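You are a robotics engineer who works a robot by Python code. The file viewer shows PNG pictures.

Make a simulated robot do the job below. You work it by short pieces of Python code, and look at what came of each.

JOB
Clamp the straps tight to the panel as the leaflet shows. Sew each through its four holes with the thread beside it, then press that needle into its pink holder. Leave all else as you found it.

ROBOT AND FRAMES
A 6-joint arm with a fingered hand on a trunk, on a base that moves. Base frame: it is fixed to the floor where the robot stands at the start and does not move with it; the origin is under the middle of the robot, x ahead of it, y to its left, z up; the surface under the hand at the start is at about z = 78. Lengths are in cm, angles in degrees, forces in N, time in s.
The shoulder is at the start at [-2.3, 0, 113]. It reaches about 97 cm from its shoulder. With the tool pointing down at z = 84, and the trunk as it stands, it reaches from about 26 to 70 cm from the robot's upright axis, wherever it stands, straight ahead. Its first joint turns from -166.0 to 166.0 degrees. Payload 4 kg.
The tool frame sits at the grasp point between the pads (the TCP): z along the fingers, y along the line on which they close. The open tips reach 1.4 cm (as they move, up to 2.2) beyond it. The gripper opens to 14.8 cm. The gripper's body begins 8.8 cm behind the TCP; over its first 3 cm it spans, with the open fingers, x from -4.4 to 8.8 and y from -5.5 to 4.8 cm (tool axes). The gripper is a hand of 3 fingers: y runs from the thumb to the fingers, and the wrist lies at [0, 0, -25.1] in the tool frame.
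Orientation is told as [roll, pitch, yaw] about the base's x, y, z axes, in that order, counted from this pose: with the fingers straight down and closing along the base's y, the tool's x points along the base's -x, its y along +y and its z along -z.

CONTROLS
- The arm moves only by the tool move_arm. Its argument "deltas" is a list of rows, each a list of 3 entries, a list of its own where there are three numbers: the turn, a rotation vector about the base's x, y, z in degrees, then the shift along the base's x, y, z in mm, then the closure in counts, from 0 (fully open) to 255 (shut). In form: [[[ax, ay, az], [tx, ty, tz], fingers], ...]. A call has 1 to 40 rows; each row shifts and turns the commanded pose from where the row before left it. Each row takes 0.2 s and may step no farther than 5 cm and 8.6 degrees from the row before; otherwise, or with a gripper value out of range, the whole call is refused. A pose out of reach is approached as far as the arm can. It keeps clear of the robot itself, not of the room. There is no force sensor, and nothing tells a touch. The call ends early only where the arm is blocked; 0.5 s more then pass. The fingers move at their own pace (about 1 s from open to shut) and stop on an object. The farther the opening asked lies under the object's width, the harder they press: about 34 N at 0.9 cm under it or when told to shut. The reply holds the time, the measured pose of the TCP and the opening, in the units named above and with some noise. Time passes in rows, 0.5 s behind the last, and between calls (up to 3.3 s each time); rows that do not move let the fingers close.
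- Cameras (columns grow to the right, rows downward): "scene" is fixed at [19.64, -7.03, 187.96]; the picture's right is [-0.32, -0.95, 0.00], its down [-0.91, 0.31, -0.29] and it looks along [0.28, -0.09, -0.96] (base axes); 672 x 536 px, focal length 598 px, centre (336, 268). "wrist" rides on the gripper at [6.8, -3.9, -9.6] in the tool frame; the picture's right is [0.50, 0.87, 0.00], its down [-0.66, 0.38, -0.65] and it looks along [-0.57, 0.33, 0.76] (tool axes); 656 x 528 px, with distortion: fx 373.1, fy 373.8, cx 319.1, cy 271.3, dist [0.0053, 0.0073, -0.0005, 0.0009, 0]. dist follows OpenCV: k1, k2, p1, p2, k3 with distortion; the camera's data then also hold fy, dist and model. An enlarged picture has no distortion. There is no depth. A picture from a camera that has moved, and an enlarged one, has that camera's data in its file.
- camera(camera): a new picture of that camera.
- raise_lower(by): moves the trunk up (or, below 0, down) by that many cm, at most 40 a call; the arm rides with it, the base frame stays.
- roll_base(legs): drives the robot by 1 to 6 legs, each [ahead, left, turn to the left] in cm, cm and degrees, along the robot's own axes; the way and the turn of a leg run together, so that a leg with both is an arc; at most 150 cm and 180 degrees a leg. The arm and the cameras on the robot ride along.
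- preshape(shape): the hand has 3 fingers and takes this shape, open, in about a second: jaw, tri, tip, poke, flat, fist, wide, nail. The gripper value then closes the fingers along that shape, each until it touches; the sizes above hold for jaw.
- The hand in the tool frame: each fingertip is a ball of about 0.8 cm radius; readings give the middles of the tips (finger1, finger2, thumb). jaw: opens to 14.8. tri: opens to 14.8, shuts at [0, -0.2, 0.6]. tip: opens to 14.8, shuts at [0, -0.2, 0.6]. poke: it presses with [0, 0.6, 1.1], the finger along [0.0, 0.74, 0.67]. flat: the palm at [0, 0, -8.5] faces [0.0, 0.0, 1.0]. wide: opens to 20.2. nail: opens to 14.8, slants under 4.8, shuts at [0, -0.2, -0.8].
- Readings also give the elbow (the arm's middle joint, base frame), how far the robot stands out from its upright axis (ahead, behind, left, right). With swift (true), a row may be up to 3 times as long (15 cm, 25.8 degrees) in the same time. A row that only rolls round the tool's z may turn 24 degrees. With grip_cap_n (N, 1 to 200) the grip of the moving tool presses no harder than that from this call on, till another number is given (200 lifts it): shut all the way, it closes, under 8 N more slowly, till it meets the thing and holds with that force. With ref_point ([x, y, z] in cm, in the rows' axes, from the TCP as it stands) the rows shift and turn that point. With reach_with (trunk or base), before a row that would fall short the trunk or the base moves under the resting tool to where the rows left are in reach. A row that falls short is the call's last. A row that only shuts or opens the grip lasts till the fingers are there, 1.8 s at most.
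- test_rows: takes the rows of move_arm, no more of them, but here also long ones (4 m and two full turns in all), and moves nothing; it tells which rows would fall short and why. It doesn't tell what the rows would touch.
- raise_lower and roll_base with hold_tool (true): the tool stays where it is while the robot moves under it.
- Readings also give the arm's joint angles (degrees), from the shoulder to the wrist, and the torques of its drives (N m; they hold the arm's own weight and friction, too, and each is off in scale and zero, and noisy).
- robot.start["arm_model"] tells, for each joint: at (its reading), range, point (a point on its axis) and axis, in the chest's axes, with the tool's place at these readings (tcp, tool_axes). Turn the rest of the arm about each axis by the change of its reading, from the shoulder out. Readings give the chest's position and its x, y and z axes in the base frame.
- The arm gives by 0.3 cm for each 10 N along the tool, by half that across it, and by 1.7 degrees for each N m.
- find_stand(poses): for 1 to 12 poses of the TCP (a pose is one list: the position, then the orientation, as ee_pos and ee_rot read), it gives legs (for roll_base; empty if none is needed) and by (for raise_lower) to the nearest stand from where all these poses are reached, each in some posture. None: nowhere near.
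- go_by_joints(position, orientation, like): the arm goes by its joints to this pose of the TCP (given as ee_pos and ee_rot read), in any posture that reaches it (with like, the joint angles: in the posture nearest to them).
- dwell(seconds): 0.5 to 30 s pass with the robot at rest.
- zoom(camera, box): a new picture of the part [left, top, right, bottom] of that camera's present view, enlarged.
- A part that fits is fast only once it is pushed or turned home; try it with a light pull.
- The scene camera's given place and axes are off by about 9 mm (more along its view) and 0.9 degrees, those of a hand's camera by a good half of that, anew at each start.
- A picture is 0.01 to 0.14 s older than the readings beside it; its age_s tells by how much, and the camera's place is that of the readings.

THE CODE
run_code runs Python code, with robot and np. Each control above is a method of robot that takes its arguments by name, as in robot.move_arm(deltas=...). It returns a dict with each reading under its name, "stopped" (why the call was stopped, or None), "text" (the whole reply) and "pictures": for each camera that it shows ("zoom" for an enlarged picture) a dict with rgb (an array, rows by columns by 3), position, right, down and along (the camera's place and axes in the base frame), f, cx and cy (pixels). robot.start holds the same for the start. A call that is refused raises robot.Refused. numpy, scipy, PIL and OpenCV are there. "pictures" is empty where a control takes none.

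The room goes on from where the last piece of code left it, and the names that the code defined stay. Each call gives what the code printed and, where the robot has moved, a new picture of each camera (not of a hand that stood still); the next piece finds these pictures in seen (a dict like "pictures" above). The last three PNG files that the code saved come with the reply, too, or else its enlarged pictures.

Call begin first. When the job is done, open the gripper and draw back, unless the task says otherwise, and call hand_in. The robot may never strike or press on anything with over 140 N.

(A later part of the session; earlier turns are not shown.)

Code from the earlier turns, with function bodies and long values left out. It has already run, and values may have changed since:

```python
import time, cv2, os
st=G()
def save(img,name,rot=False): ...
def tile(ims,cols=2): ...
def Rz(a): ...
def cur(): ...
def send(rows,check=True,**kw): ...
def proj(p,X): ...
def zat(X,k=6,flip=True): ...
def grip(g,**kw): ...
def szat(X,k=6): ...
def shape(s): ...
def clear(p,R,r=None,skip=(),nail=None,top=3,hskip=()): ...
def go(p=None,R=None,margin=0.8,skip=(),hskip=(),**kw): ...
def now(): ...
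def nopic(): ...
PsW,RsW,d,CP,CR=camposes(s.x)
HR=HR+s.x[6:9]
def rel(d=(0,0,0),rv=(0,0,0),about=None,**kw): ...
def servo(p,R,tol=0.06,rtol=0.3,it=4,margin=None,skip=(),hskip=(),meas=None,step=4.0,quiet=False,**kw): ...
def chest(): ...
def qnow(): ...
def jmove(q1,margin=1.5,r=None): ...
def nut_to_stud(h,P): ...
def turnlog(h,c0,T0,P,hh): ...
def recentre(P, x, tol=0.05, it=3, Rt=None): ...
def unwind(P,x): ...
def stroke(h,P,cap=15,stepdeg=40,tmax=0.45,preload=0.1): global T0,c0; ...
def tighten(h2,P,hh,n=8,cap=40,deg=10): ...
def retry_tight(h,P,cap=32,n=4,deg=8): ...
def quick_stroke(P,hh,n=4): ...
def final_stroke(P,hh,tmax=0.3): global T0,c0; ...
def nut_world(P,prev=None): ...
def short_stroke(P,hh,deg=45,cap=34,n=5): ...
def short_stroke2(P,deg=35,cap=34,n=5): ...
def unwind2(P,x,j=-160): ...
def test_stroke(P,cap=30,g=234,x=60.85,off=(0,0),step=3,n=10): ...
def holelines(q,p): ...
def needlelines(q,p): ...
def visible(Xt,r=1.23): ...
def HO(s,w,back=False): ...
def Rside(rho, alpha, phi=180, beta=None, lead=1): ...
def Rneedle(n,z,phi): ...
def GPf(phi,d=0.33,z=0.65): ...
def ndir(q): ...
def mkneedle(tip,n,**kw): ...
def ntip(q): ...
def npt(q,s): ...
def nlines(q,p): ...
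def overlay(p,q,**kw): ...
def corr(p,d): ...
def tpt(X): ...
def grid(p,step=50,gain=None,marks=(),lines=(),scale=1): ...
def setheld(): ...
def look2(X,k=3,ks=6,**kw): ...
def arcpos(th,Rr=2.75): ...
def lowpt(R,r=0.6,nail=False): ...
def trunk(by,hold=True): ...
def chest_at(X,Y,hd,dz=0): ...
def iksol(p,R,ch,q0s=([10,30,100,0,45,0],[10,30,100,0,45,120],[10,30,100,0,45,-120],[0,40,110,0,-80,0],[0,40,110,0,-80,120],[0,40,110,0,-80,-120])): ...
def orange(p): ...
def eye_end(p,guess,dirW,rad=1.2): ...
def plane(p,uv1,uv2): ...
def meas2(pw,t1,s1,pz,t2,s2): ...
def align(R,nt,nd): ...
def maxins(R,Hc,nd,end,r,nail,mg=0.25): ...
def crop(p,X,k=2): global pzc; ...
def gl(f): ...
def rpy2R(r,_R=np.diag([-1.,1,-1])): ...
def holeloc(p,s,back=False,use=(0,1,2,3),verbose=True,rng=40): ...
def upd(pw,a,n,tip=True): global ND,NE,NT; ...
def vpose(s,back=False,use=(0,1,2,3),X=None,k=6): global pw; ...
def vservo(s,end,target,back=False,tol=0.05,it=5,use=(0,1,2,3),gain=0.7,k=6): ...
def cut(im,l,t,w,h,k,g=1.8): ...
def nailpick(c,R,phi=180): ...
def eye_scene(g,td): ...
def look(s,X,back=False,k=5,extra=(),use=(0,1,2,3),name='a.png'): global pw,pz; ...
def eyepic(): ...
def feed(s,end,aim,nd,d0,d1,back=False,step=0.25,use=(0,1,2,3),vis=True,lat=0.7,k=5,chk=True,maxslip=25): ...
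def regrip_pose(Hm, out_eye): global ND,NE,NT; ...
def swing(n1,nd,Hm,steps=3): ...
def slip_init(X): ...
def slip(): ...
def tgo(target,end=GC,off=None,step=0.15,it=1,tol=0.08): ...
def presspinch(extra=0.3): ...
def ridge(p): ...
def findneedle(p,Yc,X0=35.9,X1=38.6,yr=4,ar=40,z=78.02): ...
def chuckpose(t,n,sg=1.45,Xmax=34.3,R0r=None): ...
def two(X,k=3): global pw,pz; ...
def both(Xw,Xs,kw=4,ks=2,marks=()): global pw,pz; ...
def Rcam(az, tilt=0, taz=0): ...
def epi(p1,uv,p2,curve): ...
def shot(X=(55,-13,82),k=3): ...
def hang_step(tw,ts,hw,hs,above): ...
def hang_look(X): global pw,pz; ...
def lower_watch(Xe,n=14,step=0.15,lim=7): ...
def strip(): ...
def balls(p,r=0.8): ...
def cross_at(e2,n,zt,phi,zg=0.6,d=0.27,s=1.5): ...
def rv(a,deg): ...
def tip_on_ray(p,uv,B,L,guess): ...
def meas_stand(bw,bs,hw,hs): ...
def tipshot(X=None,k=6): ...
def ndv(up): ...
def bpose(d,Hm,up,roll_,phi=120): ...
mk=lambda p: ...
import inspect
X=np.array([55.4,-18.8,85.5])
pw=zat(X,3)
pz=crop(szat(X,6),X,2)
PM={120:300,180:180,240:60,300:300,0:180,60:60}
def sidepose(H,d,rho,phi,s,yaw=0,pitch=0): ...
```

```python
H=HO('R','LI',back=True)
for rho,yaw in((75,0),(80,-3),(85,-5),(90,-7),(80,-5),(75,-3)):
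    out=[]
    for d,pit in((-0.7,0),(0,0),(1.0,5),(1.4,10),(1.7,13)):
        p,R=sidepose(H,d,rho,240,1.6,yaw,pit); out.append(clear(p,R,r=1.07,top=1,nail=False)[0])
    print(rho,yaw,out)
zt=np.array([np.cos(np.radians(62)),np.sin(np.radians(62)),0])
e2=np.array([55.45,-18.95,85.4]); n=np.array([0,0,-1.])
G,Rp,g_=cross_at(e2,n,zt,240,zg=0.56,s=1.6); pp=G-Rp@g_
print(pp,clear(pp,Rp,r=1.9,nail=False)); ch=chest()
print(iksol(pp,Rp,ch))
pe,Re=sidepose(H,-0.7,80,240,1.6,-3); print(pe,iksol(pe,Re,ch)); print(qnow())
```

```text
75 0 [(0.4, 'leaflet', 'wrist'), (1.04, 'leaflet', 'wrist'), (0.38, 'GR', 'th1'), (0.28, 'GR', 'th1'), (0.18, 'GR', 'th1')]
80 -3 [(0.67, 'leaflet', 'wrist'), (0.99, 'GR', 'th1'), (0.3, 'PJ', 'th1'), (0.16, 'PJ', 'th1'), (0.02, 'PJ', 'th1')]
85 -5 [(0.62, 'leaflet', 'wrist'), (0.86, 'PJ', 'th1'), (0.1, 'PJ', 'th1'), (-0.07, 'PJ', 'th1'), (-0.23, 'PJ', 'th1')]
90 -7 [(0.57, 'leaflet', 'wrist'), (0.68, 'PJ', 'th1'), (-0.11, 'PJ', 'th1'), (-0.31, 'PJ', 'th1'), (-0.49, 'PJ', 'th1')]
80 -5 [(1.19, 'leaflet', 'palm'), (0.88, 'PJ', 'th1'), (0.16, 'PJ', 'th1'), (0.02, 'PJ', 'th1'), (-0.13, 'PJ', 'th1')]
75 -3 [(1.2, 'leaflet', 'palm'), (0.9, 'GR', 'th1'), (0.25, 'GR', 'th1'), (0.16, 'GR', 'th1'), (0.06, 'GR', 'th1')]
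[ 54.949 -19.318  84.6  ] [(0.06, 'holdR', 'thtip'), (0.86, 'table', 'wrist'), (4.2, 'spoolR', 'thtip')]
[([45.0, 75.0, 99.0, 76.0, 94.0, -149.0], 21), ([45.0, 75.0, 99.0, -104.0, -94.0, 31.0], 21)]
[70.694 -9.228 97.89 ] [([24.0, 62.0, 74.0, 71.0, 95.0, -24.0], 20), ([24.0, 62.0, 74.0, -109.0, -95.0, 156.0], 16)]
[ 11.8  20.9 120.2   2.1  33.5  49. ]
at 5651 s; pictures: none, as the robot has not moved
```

```python
def dmax(H,rho,phi,s,yaw,pit,mg=0.12):
    best=None
    for d in np.arange(0.4,3.6,0.1):
        p,R=sidepose(H,d,rho,phi,s,yaw,pit); c=clear(p,R,r=1.07,top=1,nail=False)[0]
        if c[0]<mg:
            if best is not None: return round(best,1),c[1:]
        else: best=d
    return (round(best,1) if best else -1),c[1:]
for side,hole,phi,sg in(('R','LI',240,1),('R','UO',240,1),('R','UI',240,1),('L','LI',60,-1),('L','LO',60,-1),('L','UO',60,-1)):
    H=HO(side,hole,back=True); res=[]
    for rho in(15,30,45,60,75,90):
        b=max((dmax(H,sg*rho,phi,2.2,sg*14*np.sin(np.radians(a)),14*np.cos(np.radians(a))),a) for a in(0,20,40,60,80))
        res.append((rho,b[0][0],b[1],b[0][1][0]))
    print(side,hole,res)
```

```text
R LI [(15, np.float64(1.9), 0, 'GR'), (30, np.float64(2.0), 20, 'SR'), (45, np.float64(2.0), 20, 'GR'), (60, np.float64(1.8), 40, 'GR'), (75, np.float64(1.2), 0, 'GR'), (90, -1, 80, 'leaflet')]
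R UO [(15, np.float64(2.0), 0, 'SR'), (30, np.float64(2.0), 20, 'SR'), (45, np.float64(2.1), 20, 'SR'), (60, np.float64(2.5), 40, 'GR'), (75, np.float64(2.5), 20, 'GR'), (90, np.float64(1.2), 0, 'PJ')]
R UI [(15, np.float64(2.0), 0, 'SR'), (30, np.float64(2.0), 20, 'SR'), (45, np.float64(2.0), 20, 'SR'), (60, np.float64(2.0), 40, 'SR'), (75, np.float64(2.2), 20, 'SR'), (90, np.float64(1.2), 0, 'PJ')]
L LI [(15, np.float64(2.0), 0, 'SL'), (30, np.float64(2.0), 20, 'SL'), (45, np.float64(2.0), 20, 'GL'), (60, np.float64(1.8), 40, 'GL'), (75, np.float64(1.5), 60, 'GL'), (90, np.float64(1.7), 60, 'PJ')]
L LO [(15, np.float64(2.0), 0, 'SL'), (30, np.float64(2.0), 20, 'SL'), (45, np.float64(2.0), 20, 'GL'), (60, np.float64(2.0), 40, 'PJ'), (75, np.float64(1.7), 60, 'PJ'), (90, np.float64(1.7), 60, 'PJ')]
L UO [(15, np.float64(2.0), 0, 'SL'), (30, np.float64(2.0), 20, 'SL'), (45, np.float64(2.1), 20, 'SL'), (60, np.float64(2.5), 40, 'GL'), (75, np.float64(2.5), 60, 'GL'), (90, np.float64(2.1), 60, 'PJ')]
at 5651 s; pictures: none, as the robot has not moved
```

```python
go([52,-24,102],quiet=True); now(); ch=chest()
G,Rp,g_=cross_at(e2,n,zt,240,zg=0.56,s=2.2); pp=G-Rp@g_
ppre=pp-zt*4+[0,0,8]; sol=iksol(ppre,Rp,ch); print(sol)
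q1=np.array([s for s in sol if s[0][3]>0][0][0])
q=qnow(); q[5]=-80; jmove(q); now(); jmove(q1); now()
grip(218)
go(pp-zt*4+[0,0,1.0],Rp,step=2,quiet=True,margin=0.5); now(); print(st.tp.round(2),qnow())
X=np.array([55.4,-18.9,83.8]); pw=zat(X,4); pz=crop(szat(X,6),X,2); nopic(); save(tile([grid(pw,gain=1.3),grid(pz,gain=1.3)]),'a.png')
```

```text
[([50.0, 65.0, 105.0, 71.0, 96.0, -145.0], 19), ([50.0, 65.0, 105.0, -109.0, -96.0, 35.0], 19)]
t 5660.6 W [ 51.83 -24.45 101.84] [  0.3  -0.2 -31.7] w 3.16 J [22, 12, 121, 3, 42, -81]
t 5665.6 W [ 53.18 -22.87  91.86] [ 89.6  30.1 -28.4] w 3.16 J [50, 65, 105, 71, 96, -145]
[ 53.05 -23.27  84.88] [  50.    75.7   95.7   70.7   95.7 -146.1]
at 5670 s; pictures: scene, wrist, z.png, a.png
```

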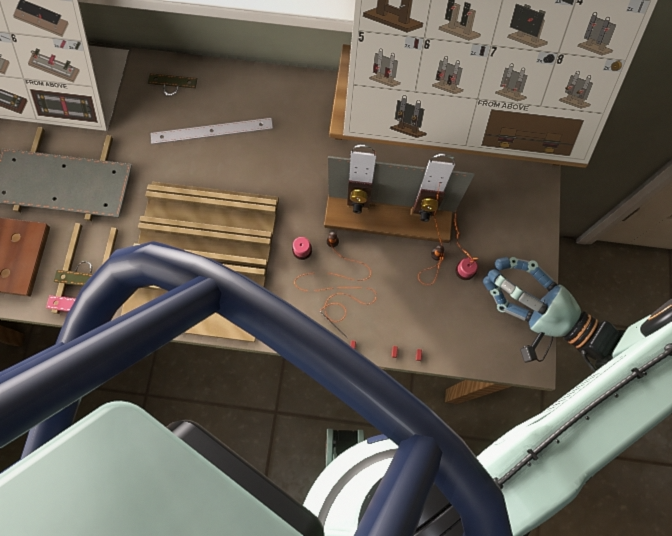

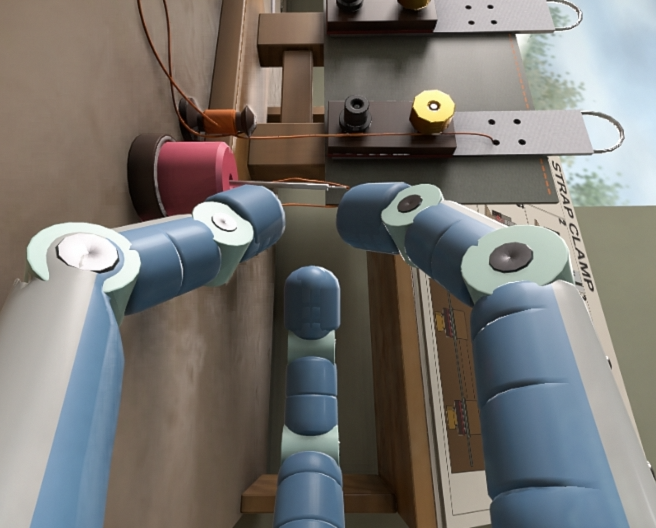

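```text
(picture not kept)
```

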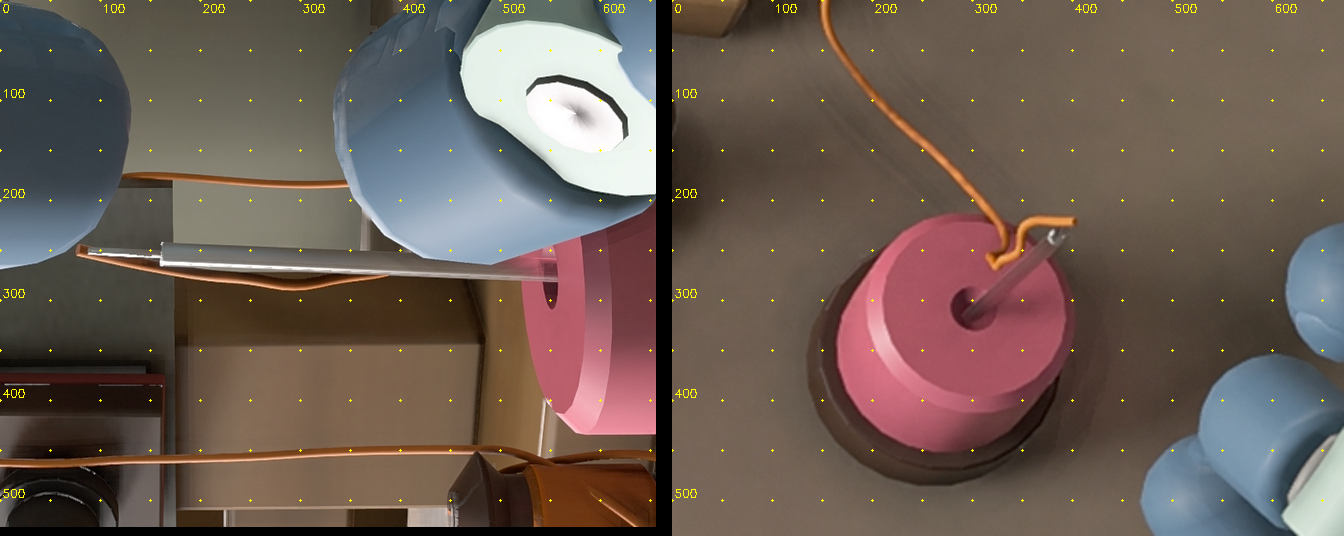

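```python
e2,h,n=meas_stand((162,254),(381,238),(551,272),(304,309))
G,Rp,g_=cross_at(e2,n,zt,240,zg=0.56,s=2.2); pp=G-Rp@g_; print(pp.round(2),clear(pp,Rp,r=1.7,nail=False))
grip(224); servo(pp-Rp[:,2]*2.5,Rp,tol=0.15,it=2,step=1.0); servo(pp,Rp,step=0.4)
pw=zat(G,4); pz=crop(szat(G,6),G,2); mk=[e2,h,G]
nopic(); save(tile([grid(pw,gain=1.3,marks=mk,lines=balls(pw)),grid(pz,gain=1.3,marks=mk,lines=balls(pz))]),'a.png'); print(st.tips)
```

```text
[ 55.35 -19.12  85.54] [0.047, 0.047] [ 55.41 -18.85  81.48] [0.074, 0.074] [ 0.014  0.065 -0.998] lean along tool z 3.7
[ 54.87 -19.39  84.11] [(-0.88, 'table', 'wrist'), (-0.27, 'holdR', 'thtip'), (4.13, 'spoolR', 'thtip')]
servo 2 at [ 53.61 -21.56  83.85] err [ 0.08 -0.03  0.1 ] [ 0.15  0.27 -0.1 ] w 1.76
servo 4 at [ 54.94 -19.49  84.04] err [-0.07  0.09  0.07] [ 0.16  0.2  -0.14] w 1.87
[[ 1.42  0.85  0.57]
 [-1.57  0.79  0.56]
 [ 0.04 -1.71  0.61]]
at 5685 s; pictures: scene, wrist, z.png, a.png
```

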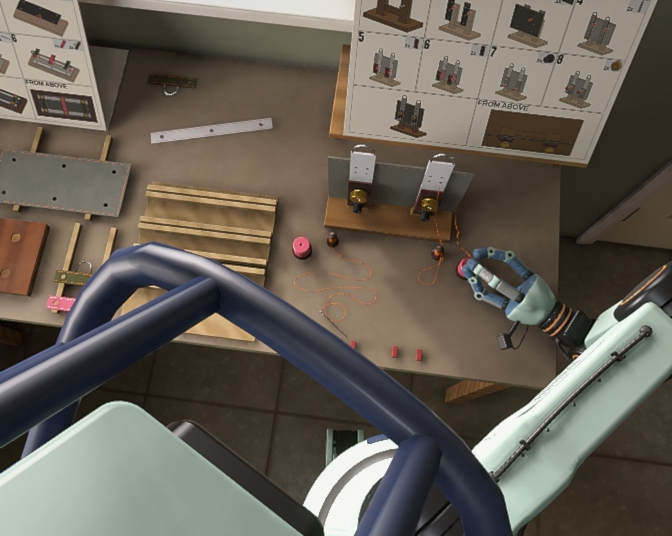

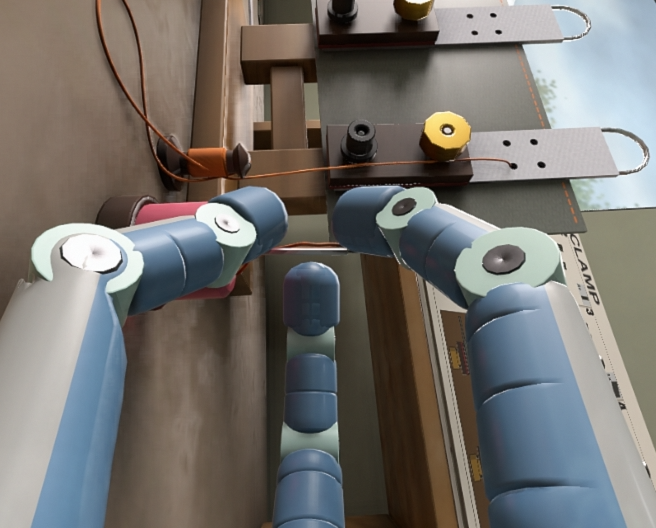

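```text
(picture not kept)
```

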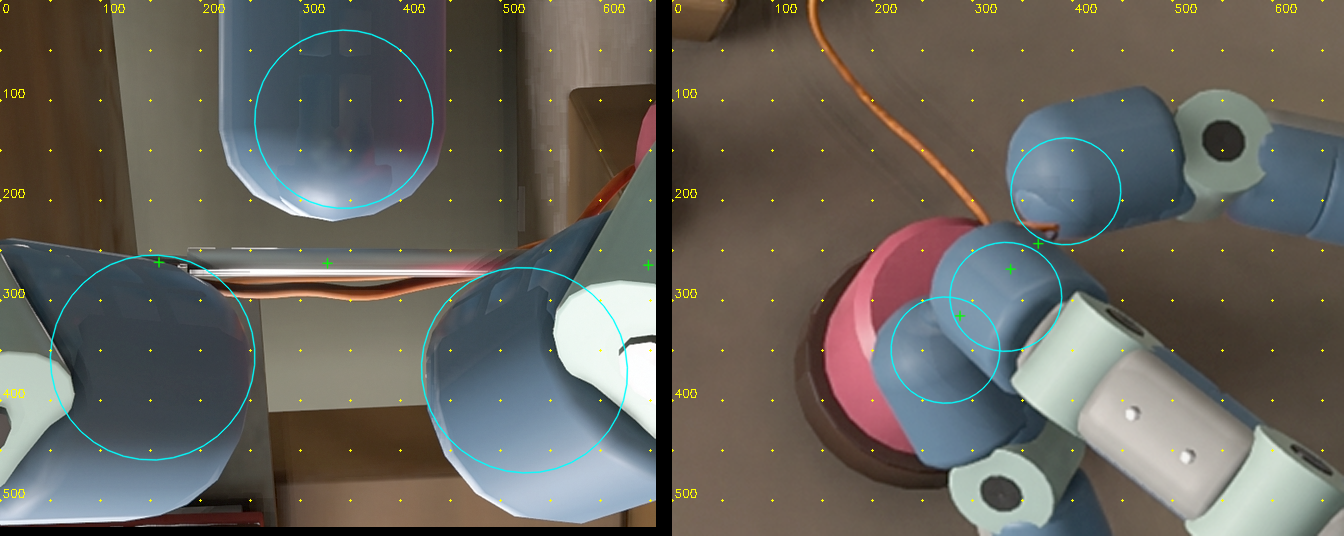

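```python
send([[[0,0,0],[0,0,0],g] for g in (228,231)],grip_cap_n=3); rel(n*0.27,step=0.1)
send([[[0,0,0],[0,0,0],g] for g in (235,238,241,243,245,246,247)]); now(); print(st.tp.round(2),st.tips.tolist())
GT=g_.copy(); a0=zat(tpt(GT),4)
rel(-n*3.2,step=0.4); now(); print(st.tp.round(2),st.tips.tolist())
G=tpt(GT); pw=zat(G+n*1.2,2.2); pz=crop(szat(G,6),G+n*1.2,2); mk=[G-n*1.4,G,G+n*4.9]
nopic(); save(tile([grid(a0,gain=1.3),grid(pw,gain=1.3,marks=mk),grid(pz,gain=1.3,marks=mk)],3),'a.png')
```

```text
[ 54.84 -19.38  83.81] [[0.87, 0.45, 0.54], [-0.87, 0.52, 0.53], [0.03, -1.13, 0.47]]
[ 54.76 -19.72  87.08] [[0.69, 0.26, 0.38], [-0.73, 0.38, 0.39], [0.03, -1.0, 0.45]]
at 5696 s; pictures: scene, wrist, z.png
```

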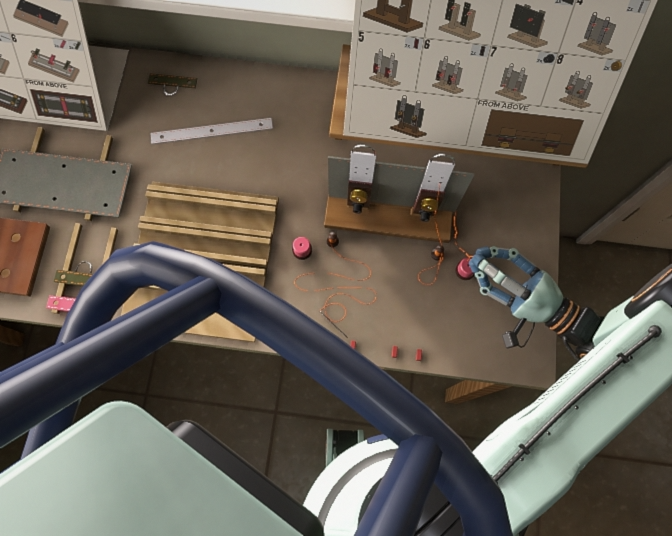

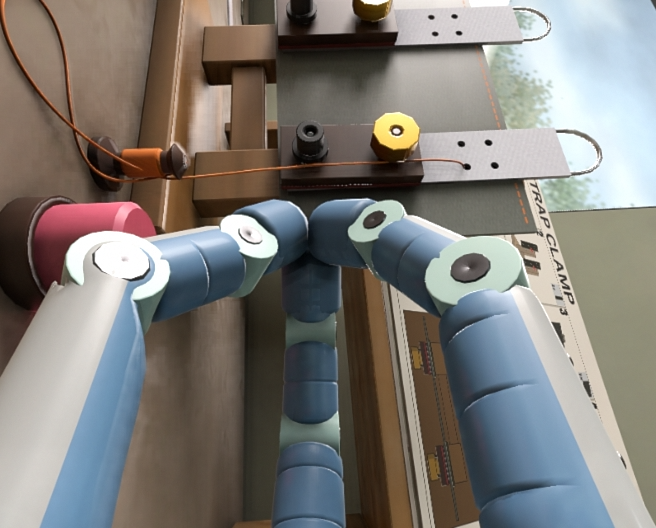

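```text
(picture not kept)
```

```python
save(tile([grid(a0,gain=1.3),grid(pw,gain=1.3,marks=mk),grid(pz,gain=1.3,marks=mk)],2),'a.png')
```

```text
at 5696 s; pictures: a.png
```

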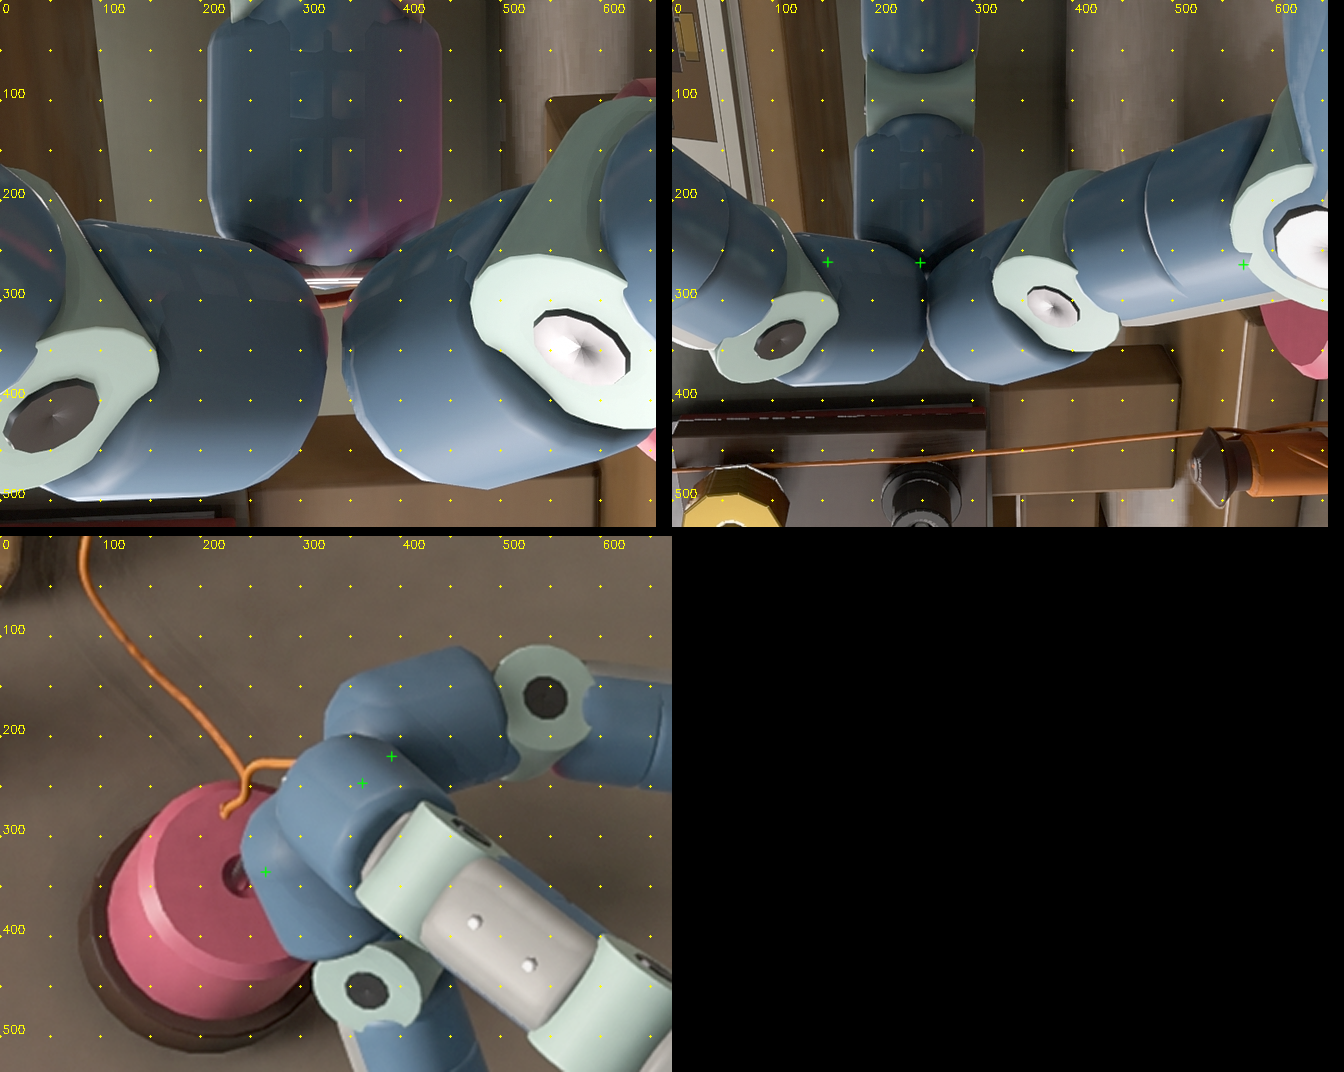

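```python
rel(-Rp[:,2]*4+np.array([0,0,1.5]),step=1.0); now()
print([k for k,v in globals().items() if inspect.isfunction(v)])
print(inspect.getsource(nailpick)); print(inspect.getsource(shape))
shape('nail'); 
out=[]
for g in (215,235):
    grip(g); now(); print(g,st.tips.tolist(),st.last['grip_width'])
    a=zat(tpt([0,0,-0.6]),3); b=crop(szat(st.tp,6),st.tp,2); out+=[grid(a,gain=1.3,lines=balls(a)),grid(b,gain=1.3,lines=balls(b))]
nopic(); save(tile(out),'a.png')
```

```text
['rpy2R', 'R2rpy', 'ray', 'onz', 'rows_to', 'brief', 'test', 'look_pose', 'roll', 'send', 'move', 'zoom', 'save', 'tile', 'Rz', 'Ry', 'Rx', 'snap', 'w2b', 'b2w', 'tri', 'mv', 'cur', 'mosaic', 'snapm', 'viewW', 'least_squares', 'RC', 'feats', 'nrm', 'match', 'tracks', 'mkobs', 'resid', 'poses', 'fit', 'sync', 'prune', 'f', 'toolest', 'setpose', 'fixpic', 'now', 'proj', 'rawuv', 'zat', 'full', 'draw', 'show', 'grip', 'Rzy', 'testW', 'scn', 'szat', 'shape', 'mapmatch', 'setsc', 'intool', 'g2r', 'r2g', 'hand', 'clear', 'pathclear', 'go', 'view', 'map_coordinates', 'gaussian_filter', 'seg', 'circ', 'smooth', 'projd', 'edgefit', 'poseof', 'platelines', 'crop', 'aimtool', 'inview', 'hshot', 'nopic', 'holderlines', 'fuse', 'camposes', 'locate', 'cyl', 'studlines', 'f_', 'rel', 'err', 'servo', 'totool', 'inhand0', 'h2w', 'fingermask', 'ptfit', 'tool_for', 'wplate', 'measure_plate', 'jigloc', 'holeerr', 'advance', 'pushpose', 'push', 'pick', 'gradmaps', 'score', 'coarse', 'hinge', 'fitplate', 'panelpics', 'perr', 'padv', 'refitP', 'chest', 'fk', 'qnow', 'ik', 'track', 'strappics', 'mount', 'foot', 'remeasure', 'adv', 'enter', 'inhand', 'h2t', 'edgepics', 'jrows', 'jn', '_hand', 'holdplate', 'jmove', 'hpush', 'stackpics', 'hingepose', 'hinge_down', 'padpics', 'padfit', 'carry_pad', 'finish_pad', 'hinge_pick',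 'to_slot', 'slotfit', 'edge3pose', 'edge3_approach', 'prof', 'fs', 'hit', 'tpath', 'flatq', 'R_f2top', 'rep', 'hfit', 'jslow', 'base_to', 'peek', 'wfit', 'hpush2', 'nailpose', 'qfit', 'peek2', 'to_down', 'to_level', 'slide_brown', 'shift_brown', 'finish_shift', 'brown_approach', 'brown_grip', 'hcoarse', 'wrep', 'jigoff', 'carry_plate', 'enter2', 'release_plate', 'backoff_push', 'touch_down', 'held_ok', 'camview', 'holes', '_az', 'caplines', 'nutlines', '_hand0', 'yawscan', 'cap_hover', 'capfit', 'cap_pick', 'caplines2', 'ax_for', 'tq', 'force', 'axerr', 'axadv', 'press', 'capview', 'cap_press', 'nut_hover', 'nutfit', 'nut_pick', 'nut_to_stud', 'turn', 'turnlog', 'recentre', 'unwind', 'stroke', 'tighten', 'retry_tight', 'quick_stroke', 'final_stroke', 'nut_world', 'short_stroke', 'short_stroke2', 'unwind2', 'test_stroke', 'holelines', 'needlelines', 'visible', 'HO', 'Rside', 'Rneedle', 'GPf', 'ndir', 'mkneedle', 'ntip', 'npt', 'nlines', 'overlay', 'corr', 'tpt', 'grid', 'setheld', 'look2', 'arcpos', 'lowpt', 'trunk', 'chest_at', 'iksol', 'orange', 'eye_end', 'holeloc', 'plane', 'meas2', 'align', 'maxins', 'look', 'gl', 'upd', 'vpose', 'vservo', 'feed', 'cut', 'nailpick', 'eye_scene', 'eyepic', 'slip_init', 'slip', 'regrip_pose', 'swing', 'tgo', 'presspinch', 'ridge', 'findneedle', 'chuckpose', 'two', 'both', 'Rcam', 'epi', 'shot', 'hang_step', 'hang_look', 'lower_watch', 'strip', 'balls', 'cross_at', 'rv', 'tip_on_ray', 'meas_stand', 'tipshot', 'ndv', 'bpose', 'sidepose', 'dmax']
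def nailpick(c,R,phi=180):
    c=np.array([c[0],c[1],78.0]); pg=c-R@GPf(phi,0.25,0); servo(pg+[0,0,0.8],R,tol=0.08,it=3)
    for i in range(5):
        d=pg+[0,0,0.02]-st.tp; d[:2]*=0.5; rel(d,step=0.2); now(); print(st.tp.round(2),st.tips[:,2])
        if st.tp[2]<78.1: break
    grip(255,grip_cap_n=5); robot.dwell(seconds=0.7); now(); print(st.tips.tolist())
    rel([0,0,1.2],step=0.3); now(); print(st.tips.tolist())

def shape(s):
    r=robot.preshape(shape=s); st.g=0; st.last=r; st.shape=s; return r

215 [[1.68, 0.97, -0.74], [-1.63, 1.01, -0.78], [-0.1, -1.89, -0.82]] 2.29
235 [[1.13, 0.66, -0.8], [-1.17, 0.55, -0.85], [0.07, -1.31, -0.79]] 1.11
at 5709 s; pictures: scene, wrist, z.png, a.png
```

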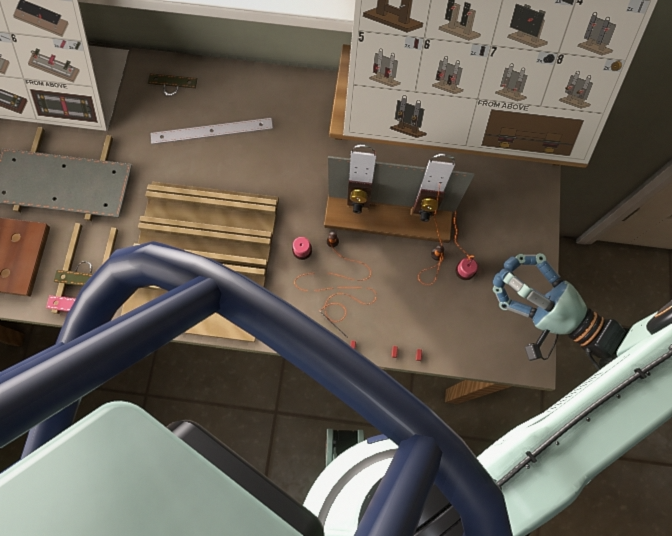

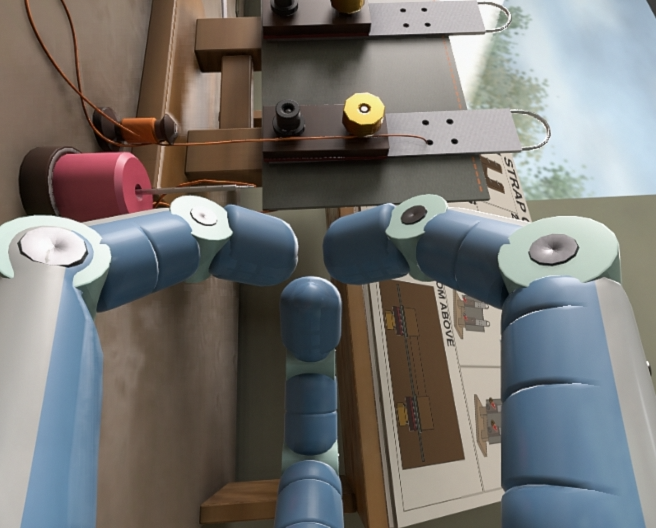

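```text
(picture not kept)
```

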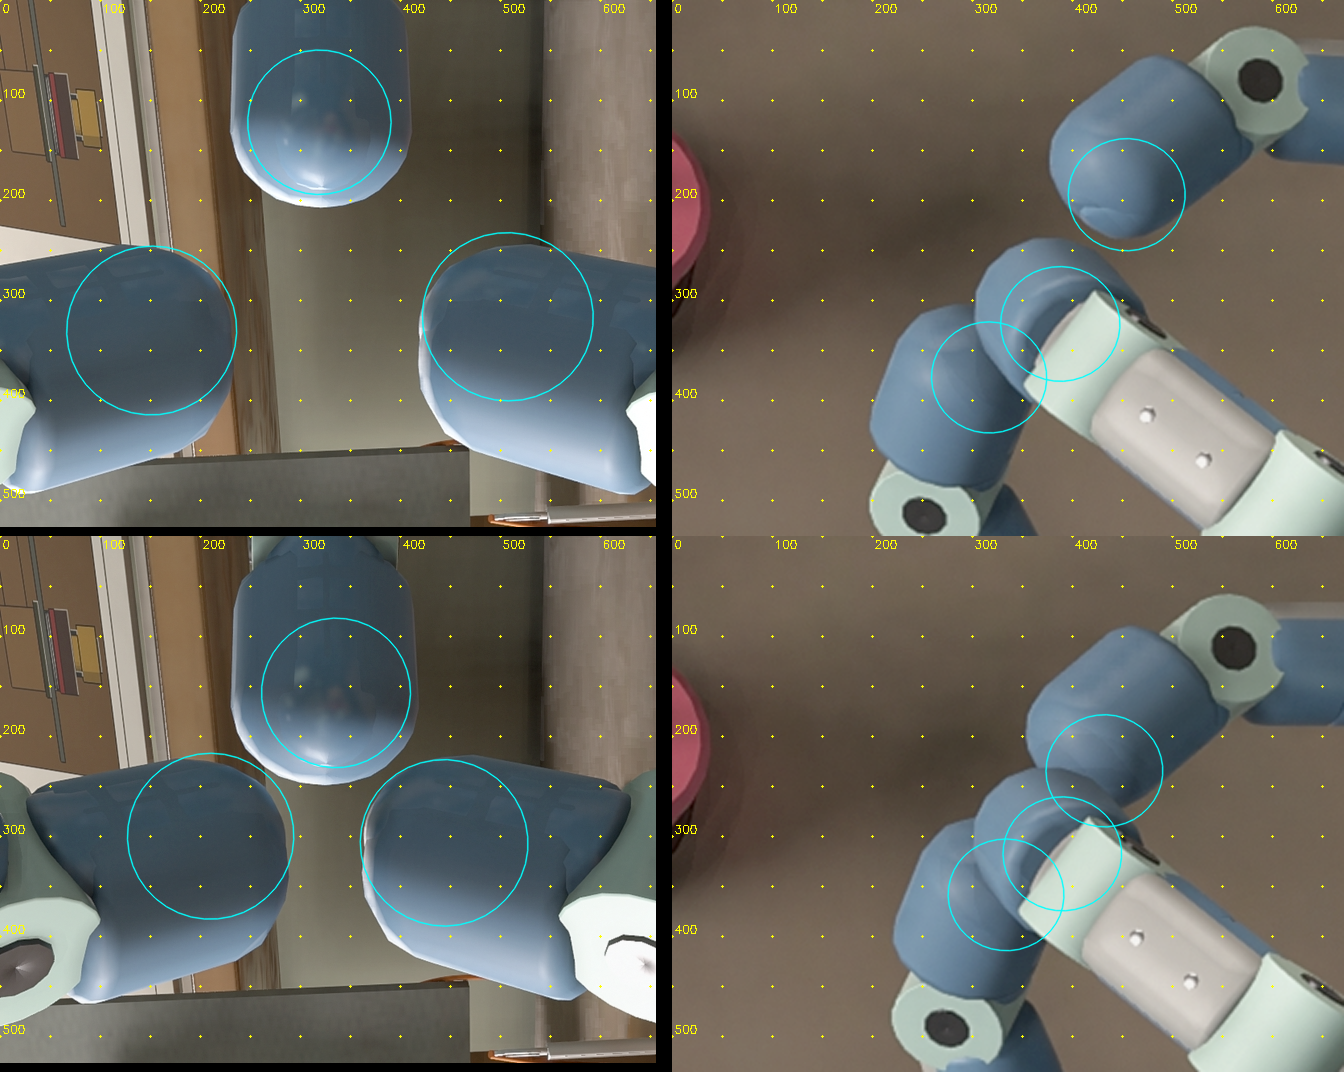

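```python
shape('jaw'); grip(218); go(pp-Rp[:,2]*3.0+np.array([0,0,0.9]),Rp,margin=-1,quiet=True,step=1); now()
X=np.array([55.4,-18.9,83.8]); pw=zat(X,4); pz=crop(szat(X,6),X,3); nopic(); save(tile([grid(pw,gain=1.3),grid(pz,gain=1.3)]),'a.png')
```

```text
at 5718 s; pictures: scene, wrist, z.png, a.png
```

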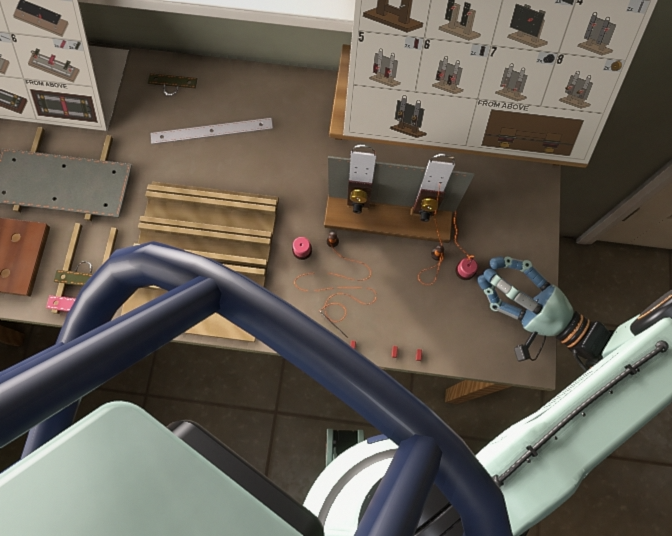

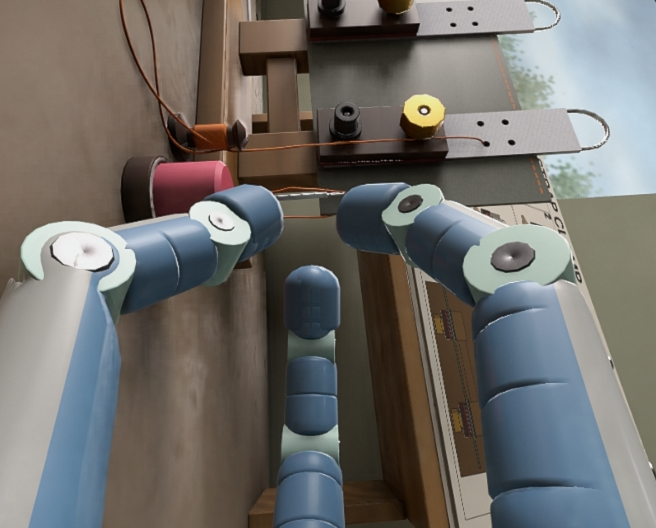

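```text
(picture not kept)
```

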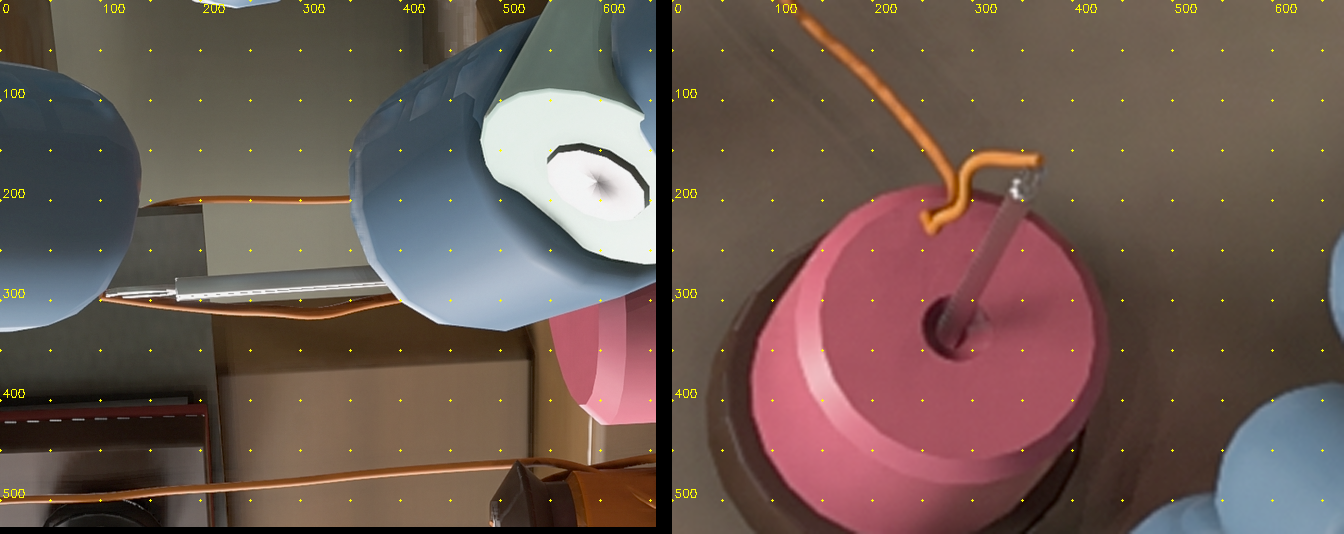

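```python
e2,m=meas2(pw,(177,290),(370,277),pz,(347,188),(284,328)); n=-m; print(n.round(3),'lean along zt',np.degrees(np.arcsin(n@zt)).round(1), 'at mouth',(e2+n*(81.39-e2[2])/n[2]).round(2))
G,Rp,g_=cross_at(e2,n,zt,240,zg=0.48,s=2.15); pp=G-Rp@g_; print(pp.round(2),clear(pp,Rp,r=1.4,nail=False))
servo(pp-Rp[:,2]*2.5,Rp,tol=0.15,it=1,step=1.0); grip(229); servo(pp,Rp,step=0.4)
GT=GPf(60,0.27,0.55)
def gpic(lab=''):
    eyepic.X=GT; im=eyepic()[264-90:264+90,328-165:328+165].copy(); im=np.clip(im*1.3,0,255).astype(np.uint8)
    for y in range(0,180,10): cv2.line(im,(0,y),(10 if y%50 else 20,y),(255,255,0),1)
    cv2.drawMarker(im,(165,90),(0,255,0),cv2.MARKER_CROSS,6); cv2.putText(im,lab,(24,14),0,0.45,(255,255,0),1); return im
def tipsr(): t=np.array(st.last['fingertips']); return np.hypot(t[:,0],t[:,1]).round(2).tolist(),t[:,2].tolist()
ims=[gpic('229')]; print(tipsr())
for g in (236,243):
    grip(g,grip_cap_n=2); ims.append(gpic(str(g))); print(g,tipsr())
for i in range(5):
    st.last=robot.dwell(seconds=2); ims.append(gpic('t%d'%i)); print(tipsr())
nopic(); save(tile(ims,4),'a.png')
```

```text
end [ 55.679 -18.565  85.376] [0.058, 0.058] dir [0.073 0.062 0.995] | tool [0.   0.69 4.6 ] [0.484 0.861 0.155]
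[-0.073 -0.062 -0.995] lean along zt -5.1 at mouth [ 55.39 -18.81  81.39]
[ 55.12 -18.94  84.08] [(0.05, 'holdR', 'thtip'), (1.78, 'table', 'th1'), (3.89, 'spoolR', 'thtip')]
servo 1 at [ 53.99 -21.02  84.6 ] err [-0.03 -0.13 -0.3 ] [0.11 0.2  0.24] w 2.26
servo 4 at [ 55.19 -18.93  83.99] err [-0.07 -0.01  0.1 ] [ 0.18 -0.32 -0.26] w 1.49
([1.56, 1.51, 1.52], [0.62, 0.57, 0.63])
236 ([1.15, 1.27, 1.27], [0.52, 0.5, 0.47])
243 ([1.15, 1.17, 1.27], [0.52, 0.46, 0.47])
([1.15, 1.17, 1.27], [0.52, 0.46, 0.47])
([1.15, 1.17, 1.27], [0.52, 0.46, 0.47])
([1.15, 1.17, 1.27], [0.52, 0.46, 0.47])
([1.15, 1.17, 1.27], [0.52, 0.46, 0.47])
([1.15, 1.17, 1.27], [0.52, 0.46, 0.47])
at 5749 s; pictures: scene, wrist, z.png, a.png
```

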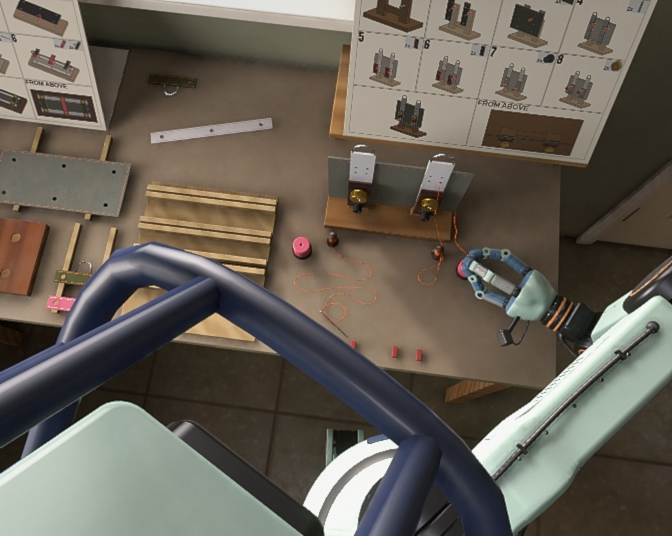

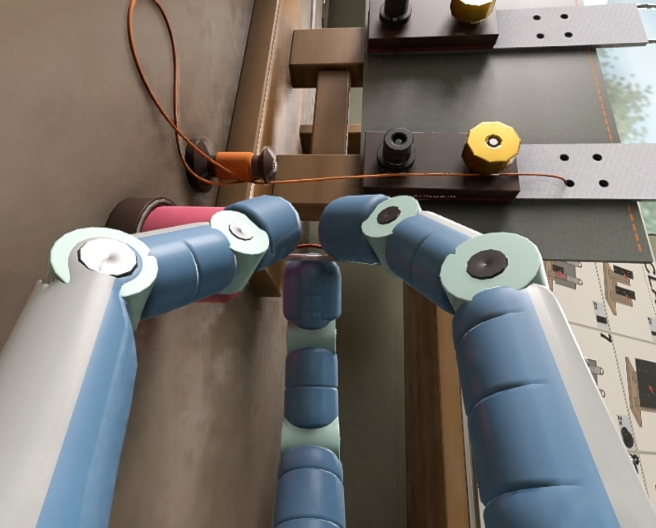

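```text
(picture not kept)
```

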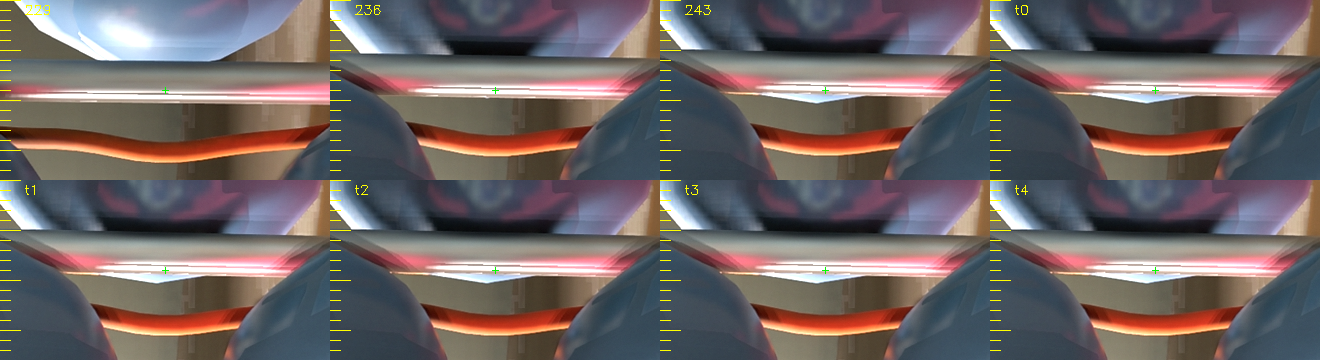

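```python
ims=[]
for i in range(4):
    rel(-n*0.85,step=0.3); ims.append(gpic('up%d'%i)); print(tipsr())
now(); G=tpt(GT); pz=crop(szat(G,6),G+n*1.2,2); mk=[G-n*1.4,G,G+n*4.9]; pw=zat(G+n*1.2,2.2)
nopic(); save(tile(ims,4),'a.png'); save(tile([grid(pw,gain=1.3,marks=mk),grid(pz,gain=1.3,marks=mk)]),'b.png')
```

```text
([1.15, 1.17, 1.23], [0.52, 0.46, 0.57])
([1.15, 1.17, 1.23], [0.52, 0.46, 0.57])
([1.15, 1.17, 1.23], [0.52, 0.46, 0.57])
([1.06, 1.17, 1.23], [0.45, 0.46, 0.57])
at 5758 s; pictures: scene, wrist, z.png, a.png, b.png
```

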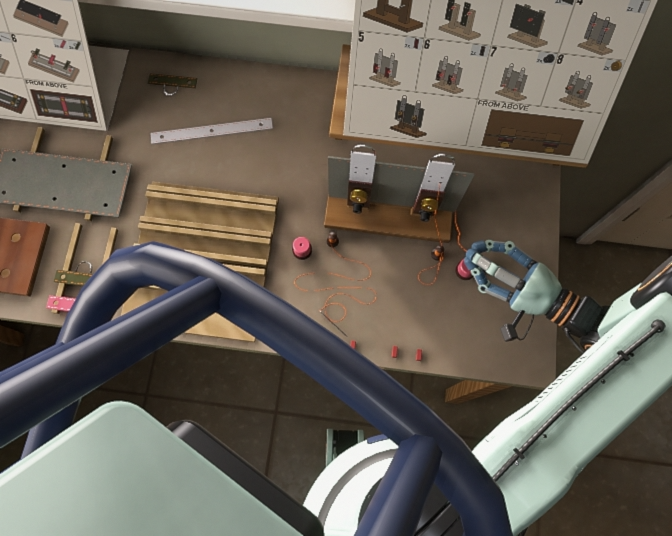

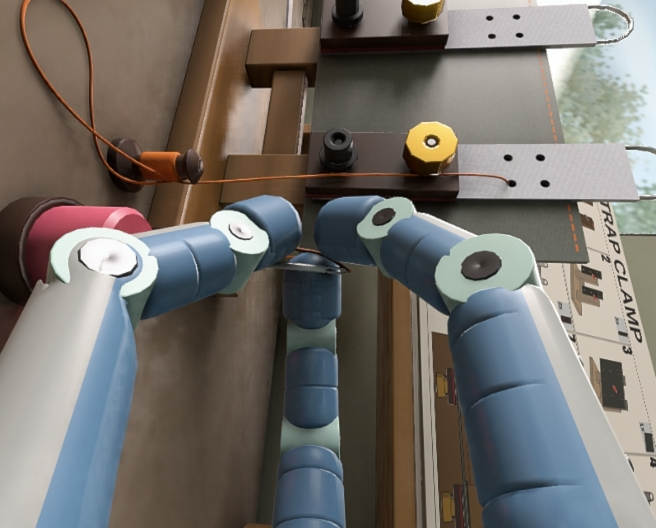

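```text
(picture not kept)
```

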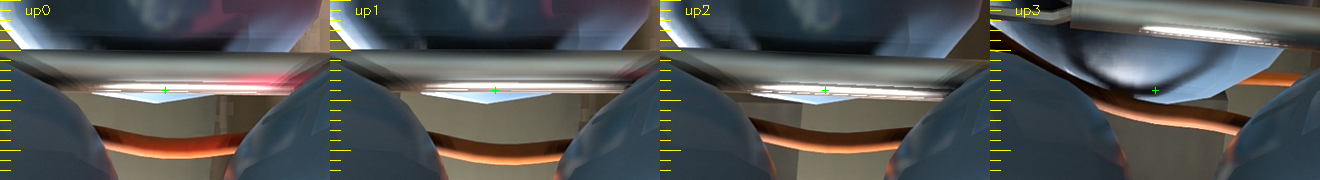

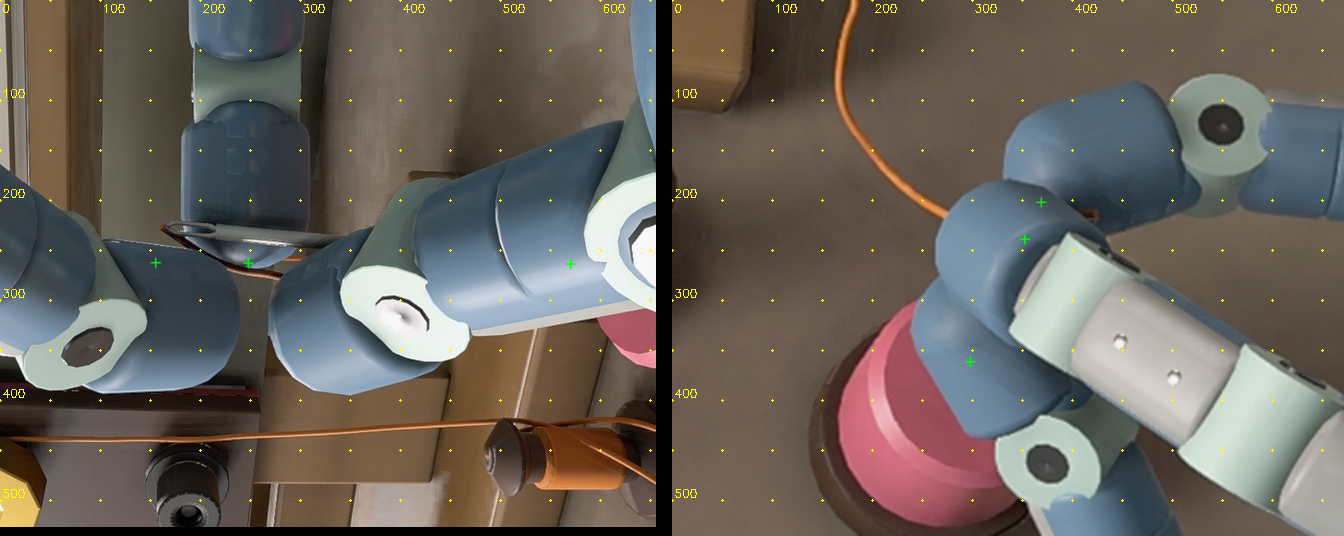

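```python
now(); pw=zat(G+n*1.6,2.2); pz=crop(szat(G,6),G+n*1.2,2); mk=[np.array(HR),np.array(HR)+[0,0,-1]]
print(st.tp.round(2),proj(pw,np.array(HR)),tipsr())
nopic(); save(tile([grid(pw,gain=1.3,marks=mk),grid(pz,gain=1.3,marks=mk)]),'b.png')
```

```text
[ 55.4  -18.66  87.27] [611.094 252.099] ([1.06, 1.17, 1.23], [0.45, 0.46, 0.57])
at 5762 s; pictures: scene, wrist, z.png, b.png
```

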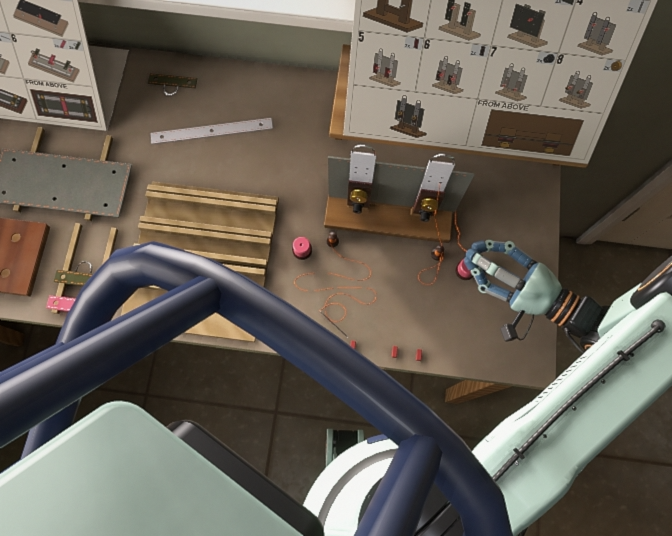

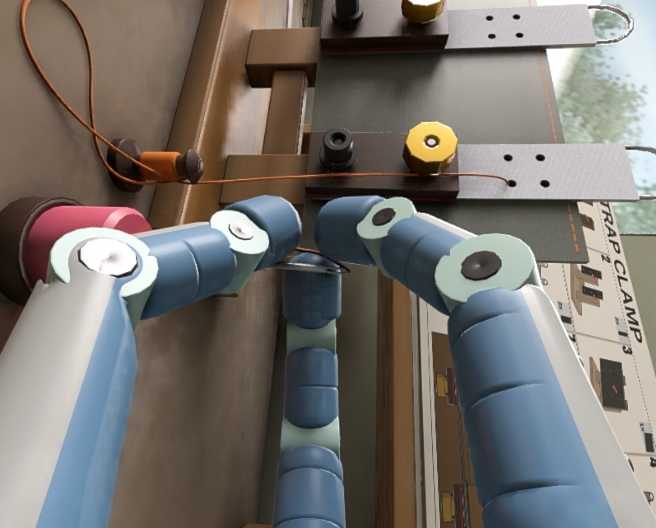

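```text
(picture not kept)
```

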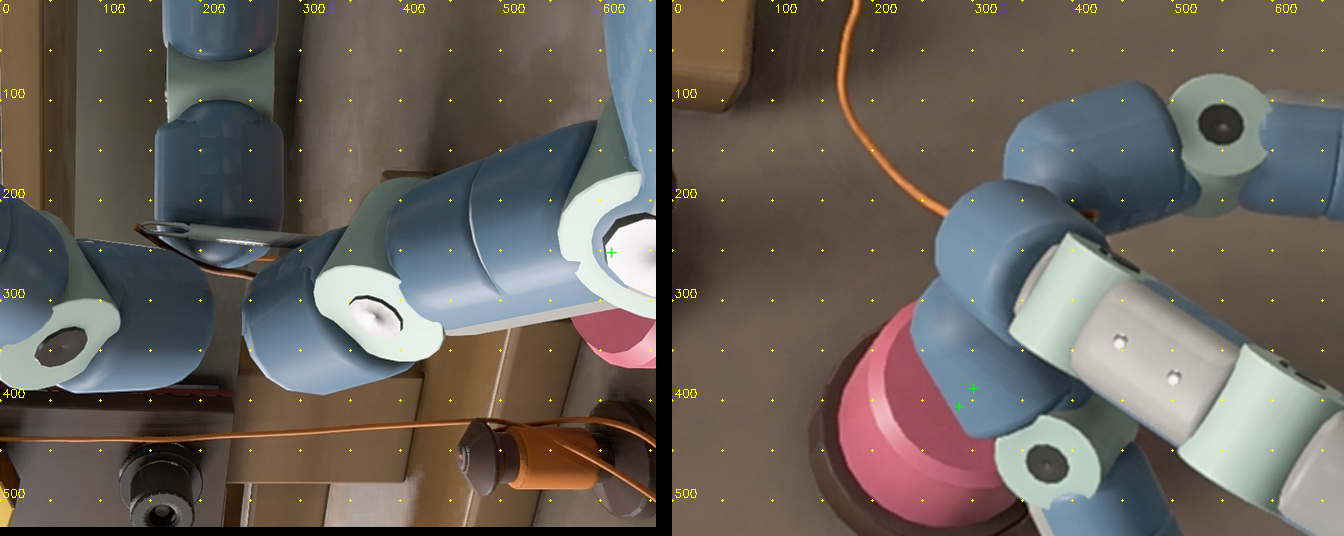

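```python
grip(255,grip_cap_n=4); robot.dwell(seconds=0.5); rel([0,0,3],step=0.4); now(); print(tipsr())
a=zat(tpt([0,0,0])+[0,0,-1.5],2.2)
p,R=cur(); ax=np.cross(R[:,2],[0,0,-1]); ax/=np.linalg.norm(ax)
go(p+[0,0,2],rv(ax,45)@R,step=1,astep=3,quiet=True); robot.dwell(seconds=1); now(); print(qnow(),st.tp.round(2))
X=st.tp+[0,0,-4]; pw=zat(X,2); pz=crop(szat(X,6),X,2)
nopic(); save(tile([grid(a,gain=1.3),grid(pw,gain=1.3),grid(pz,gain=1.3)]),'b.png')
```

```text
([0.7, 0.49, 0.41], [0.77, 0.71, 0.73])
[  34.2   33.1  122.9   67.3   47.7 -121.6] [ 55.39 -18.79  92.45]
at 5775 s; pictures: scene, wrist, z.png, b.png
```

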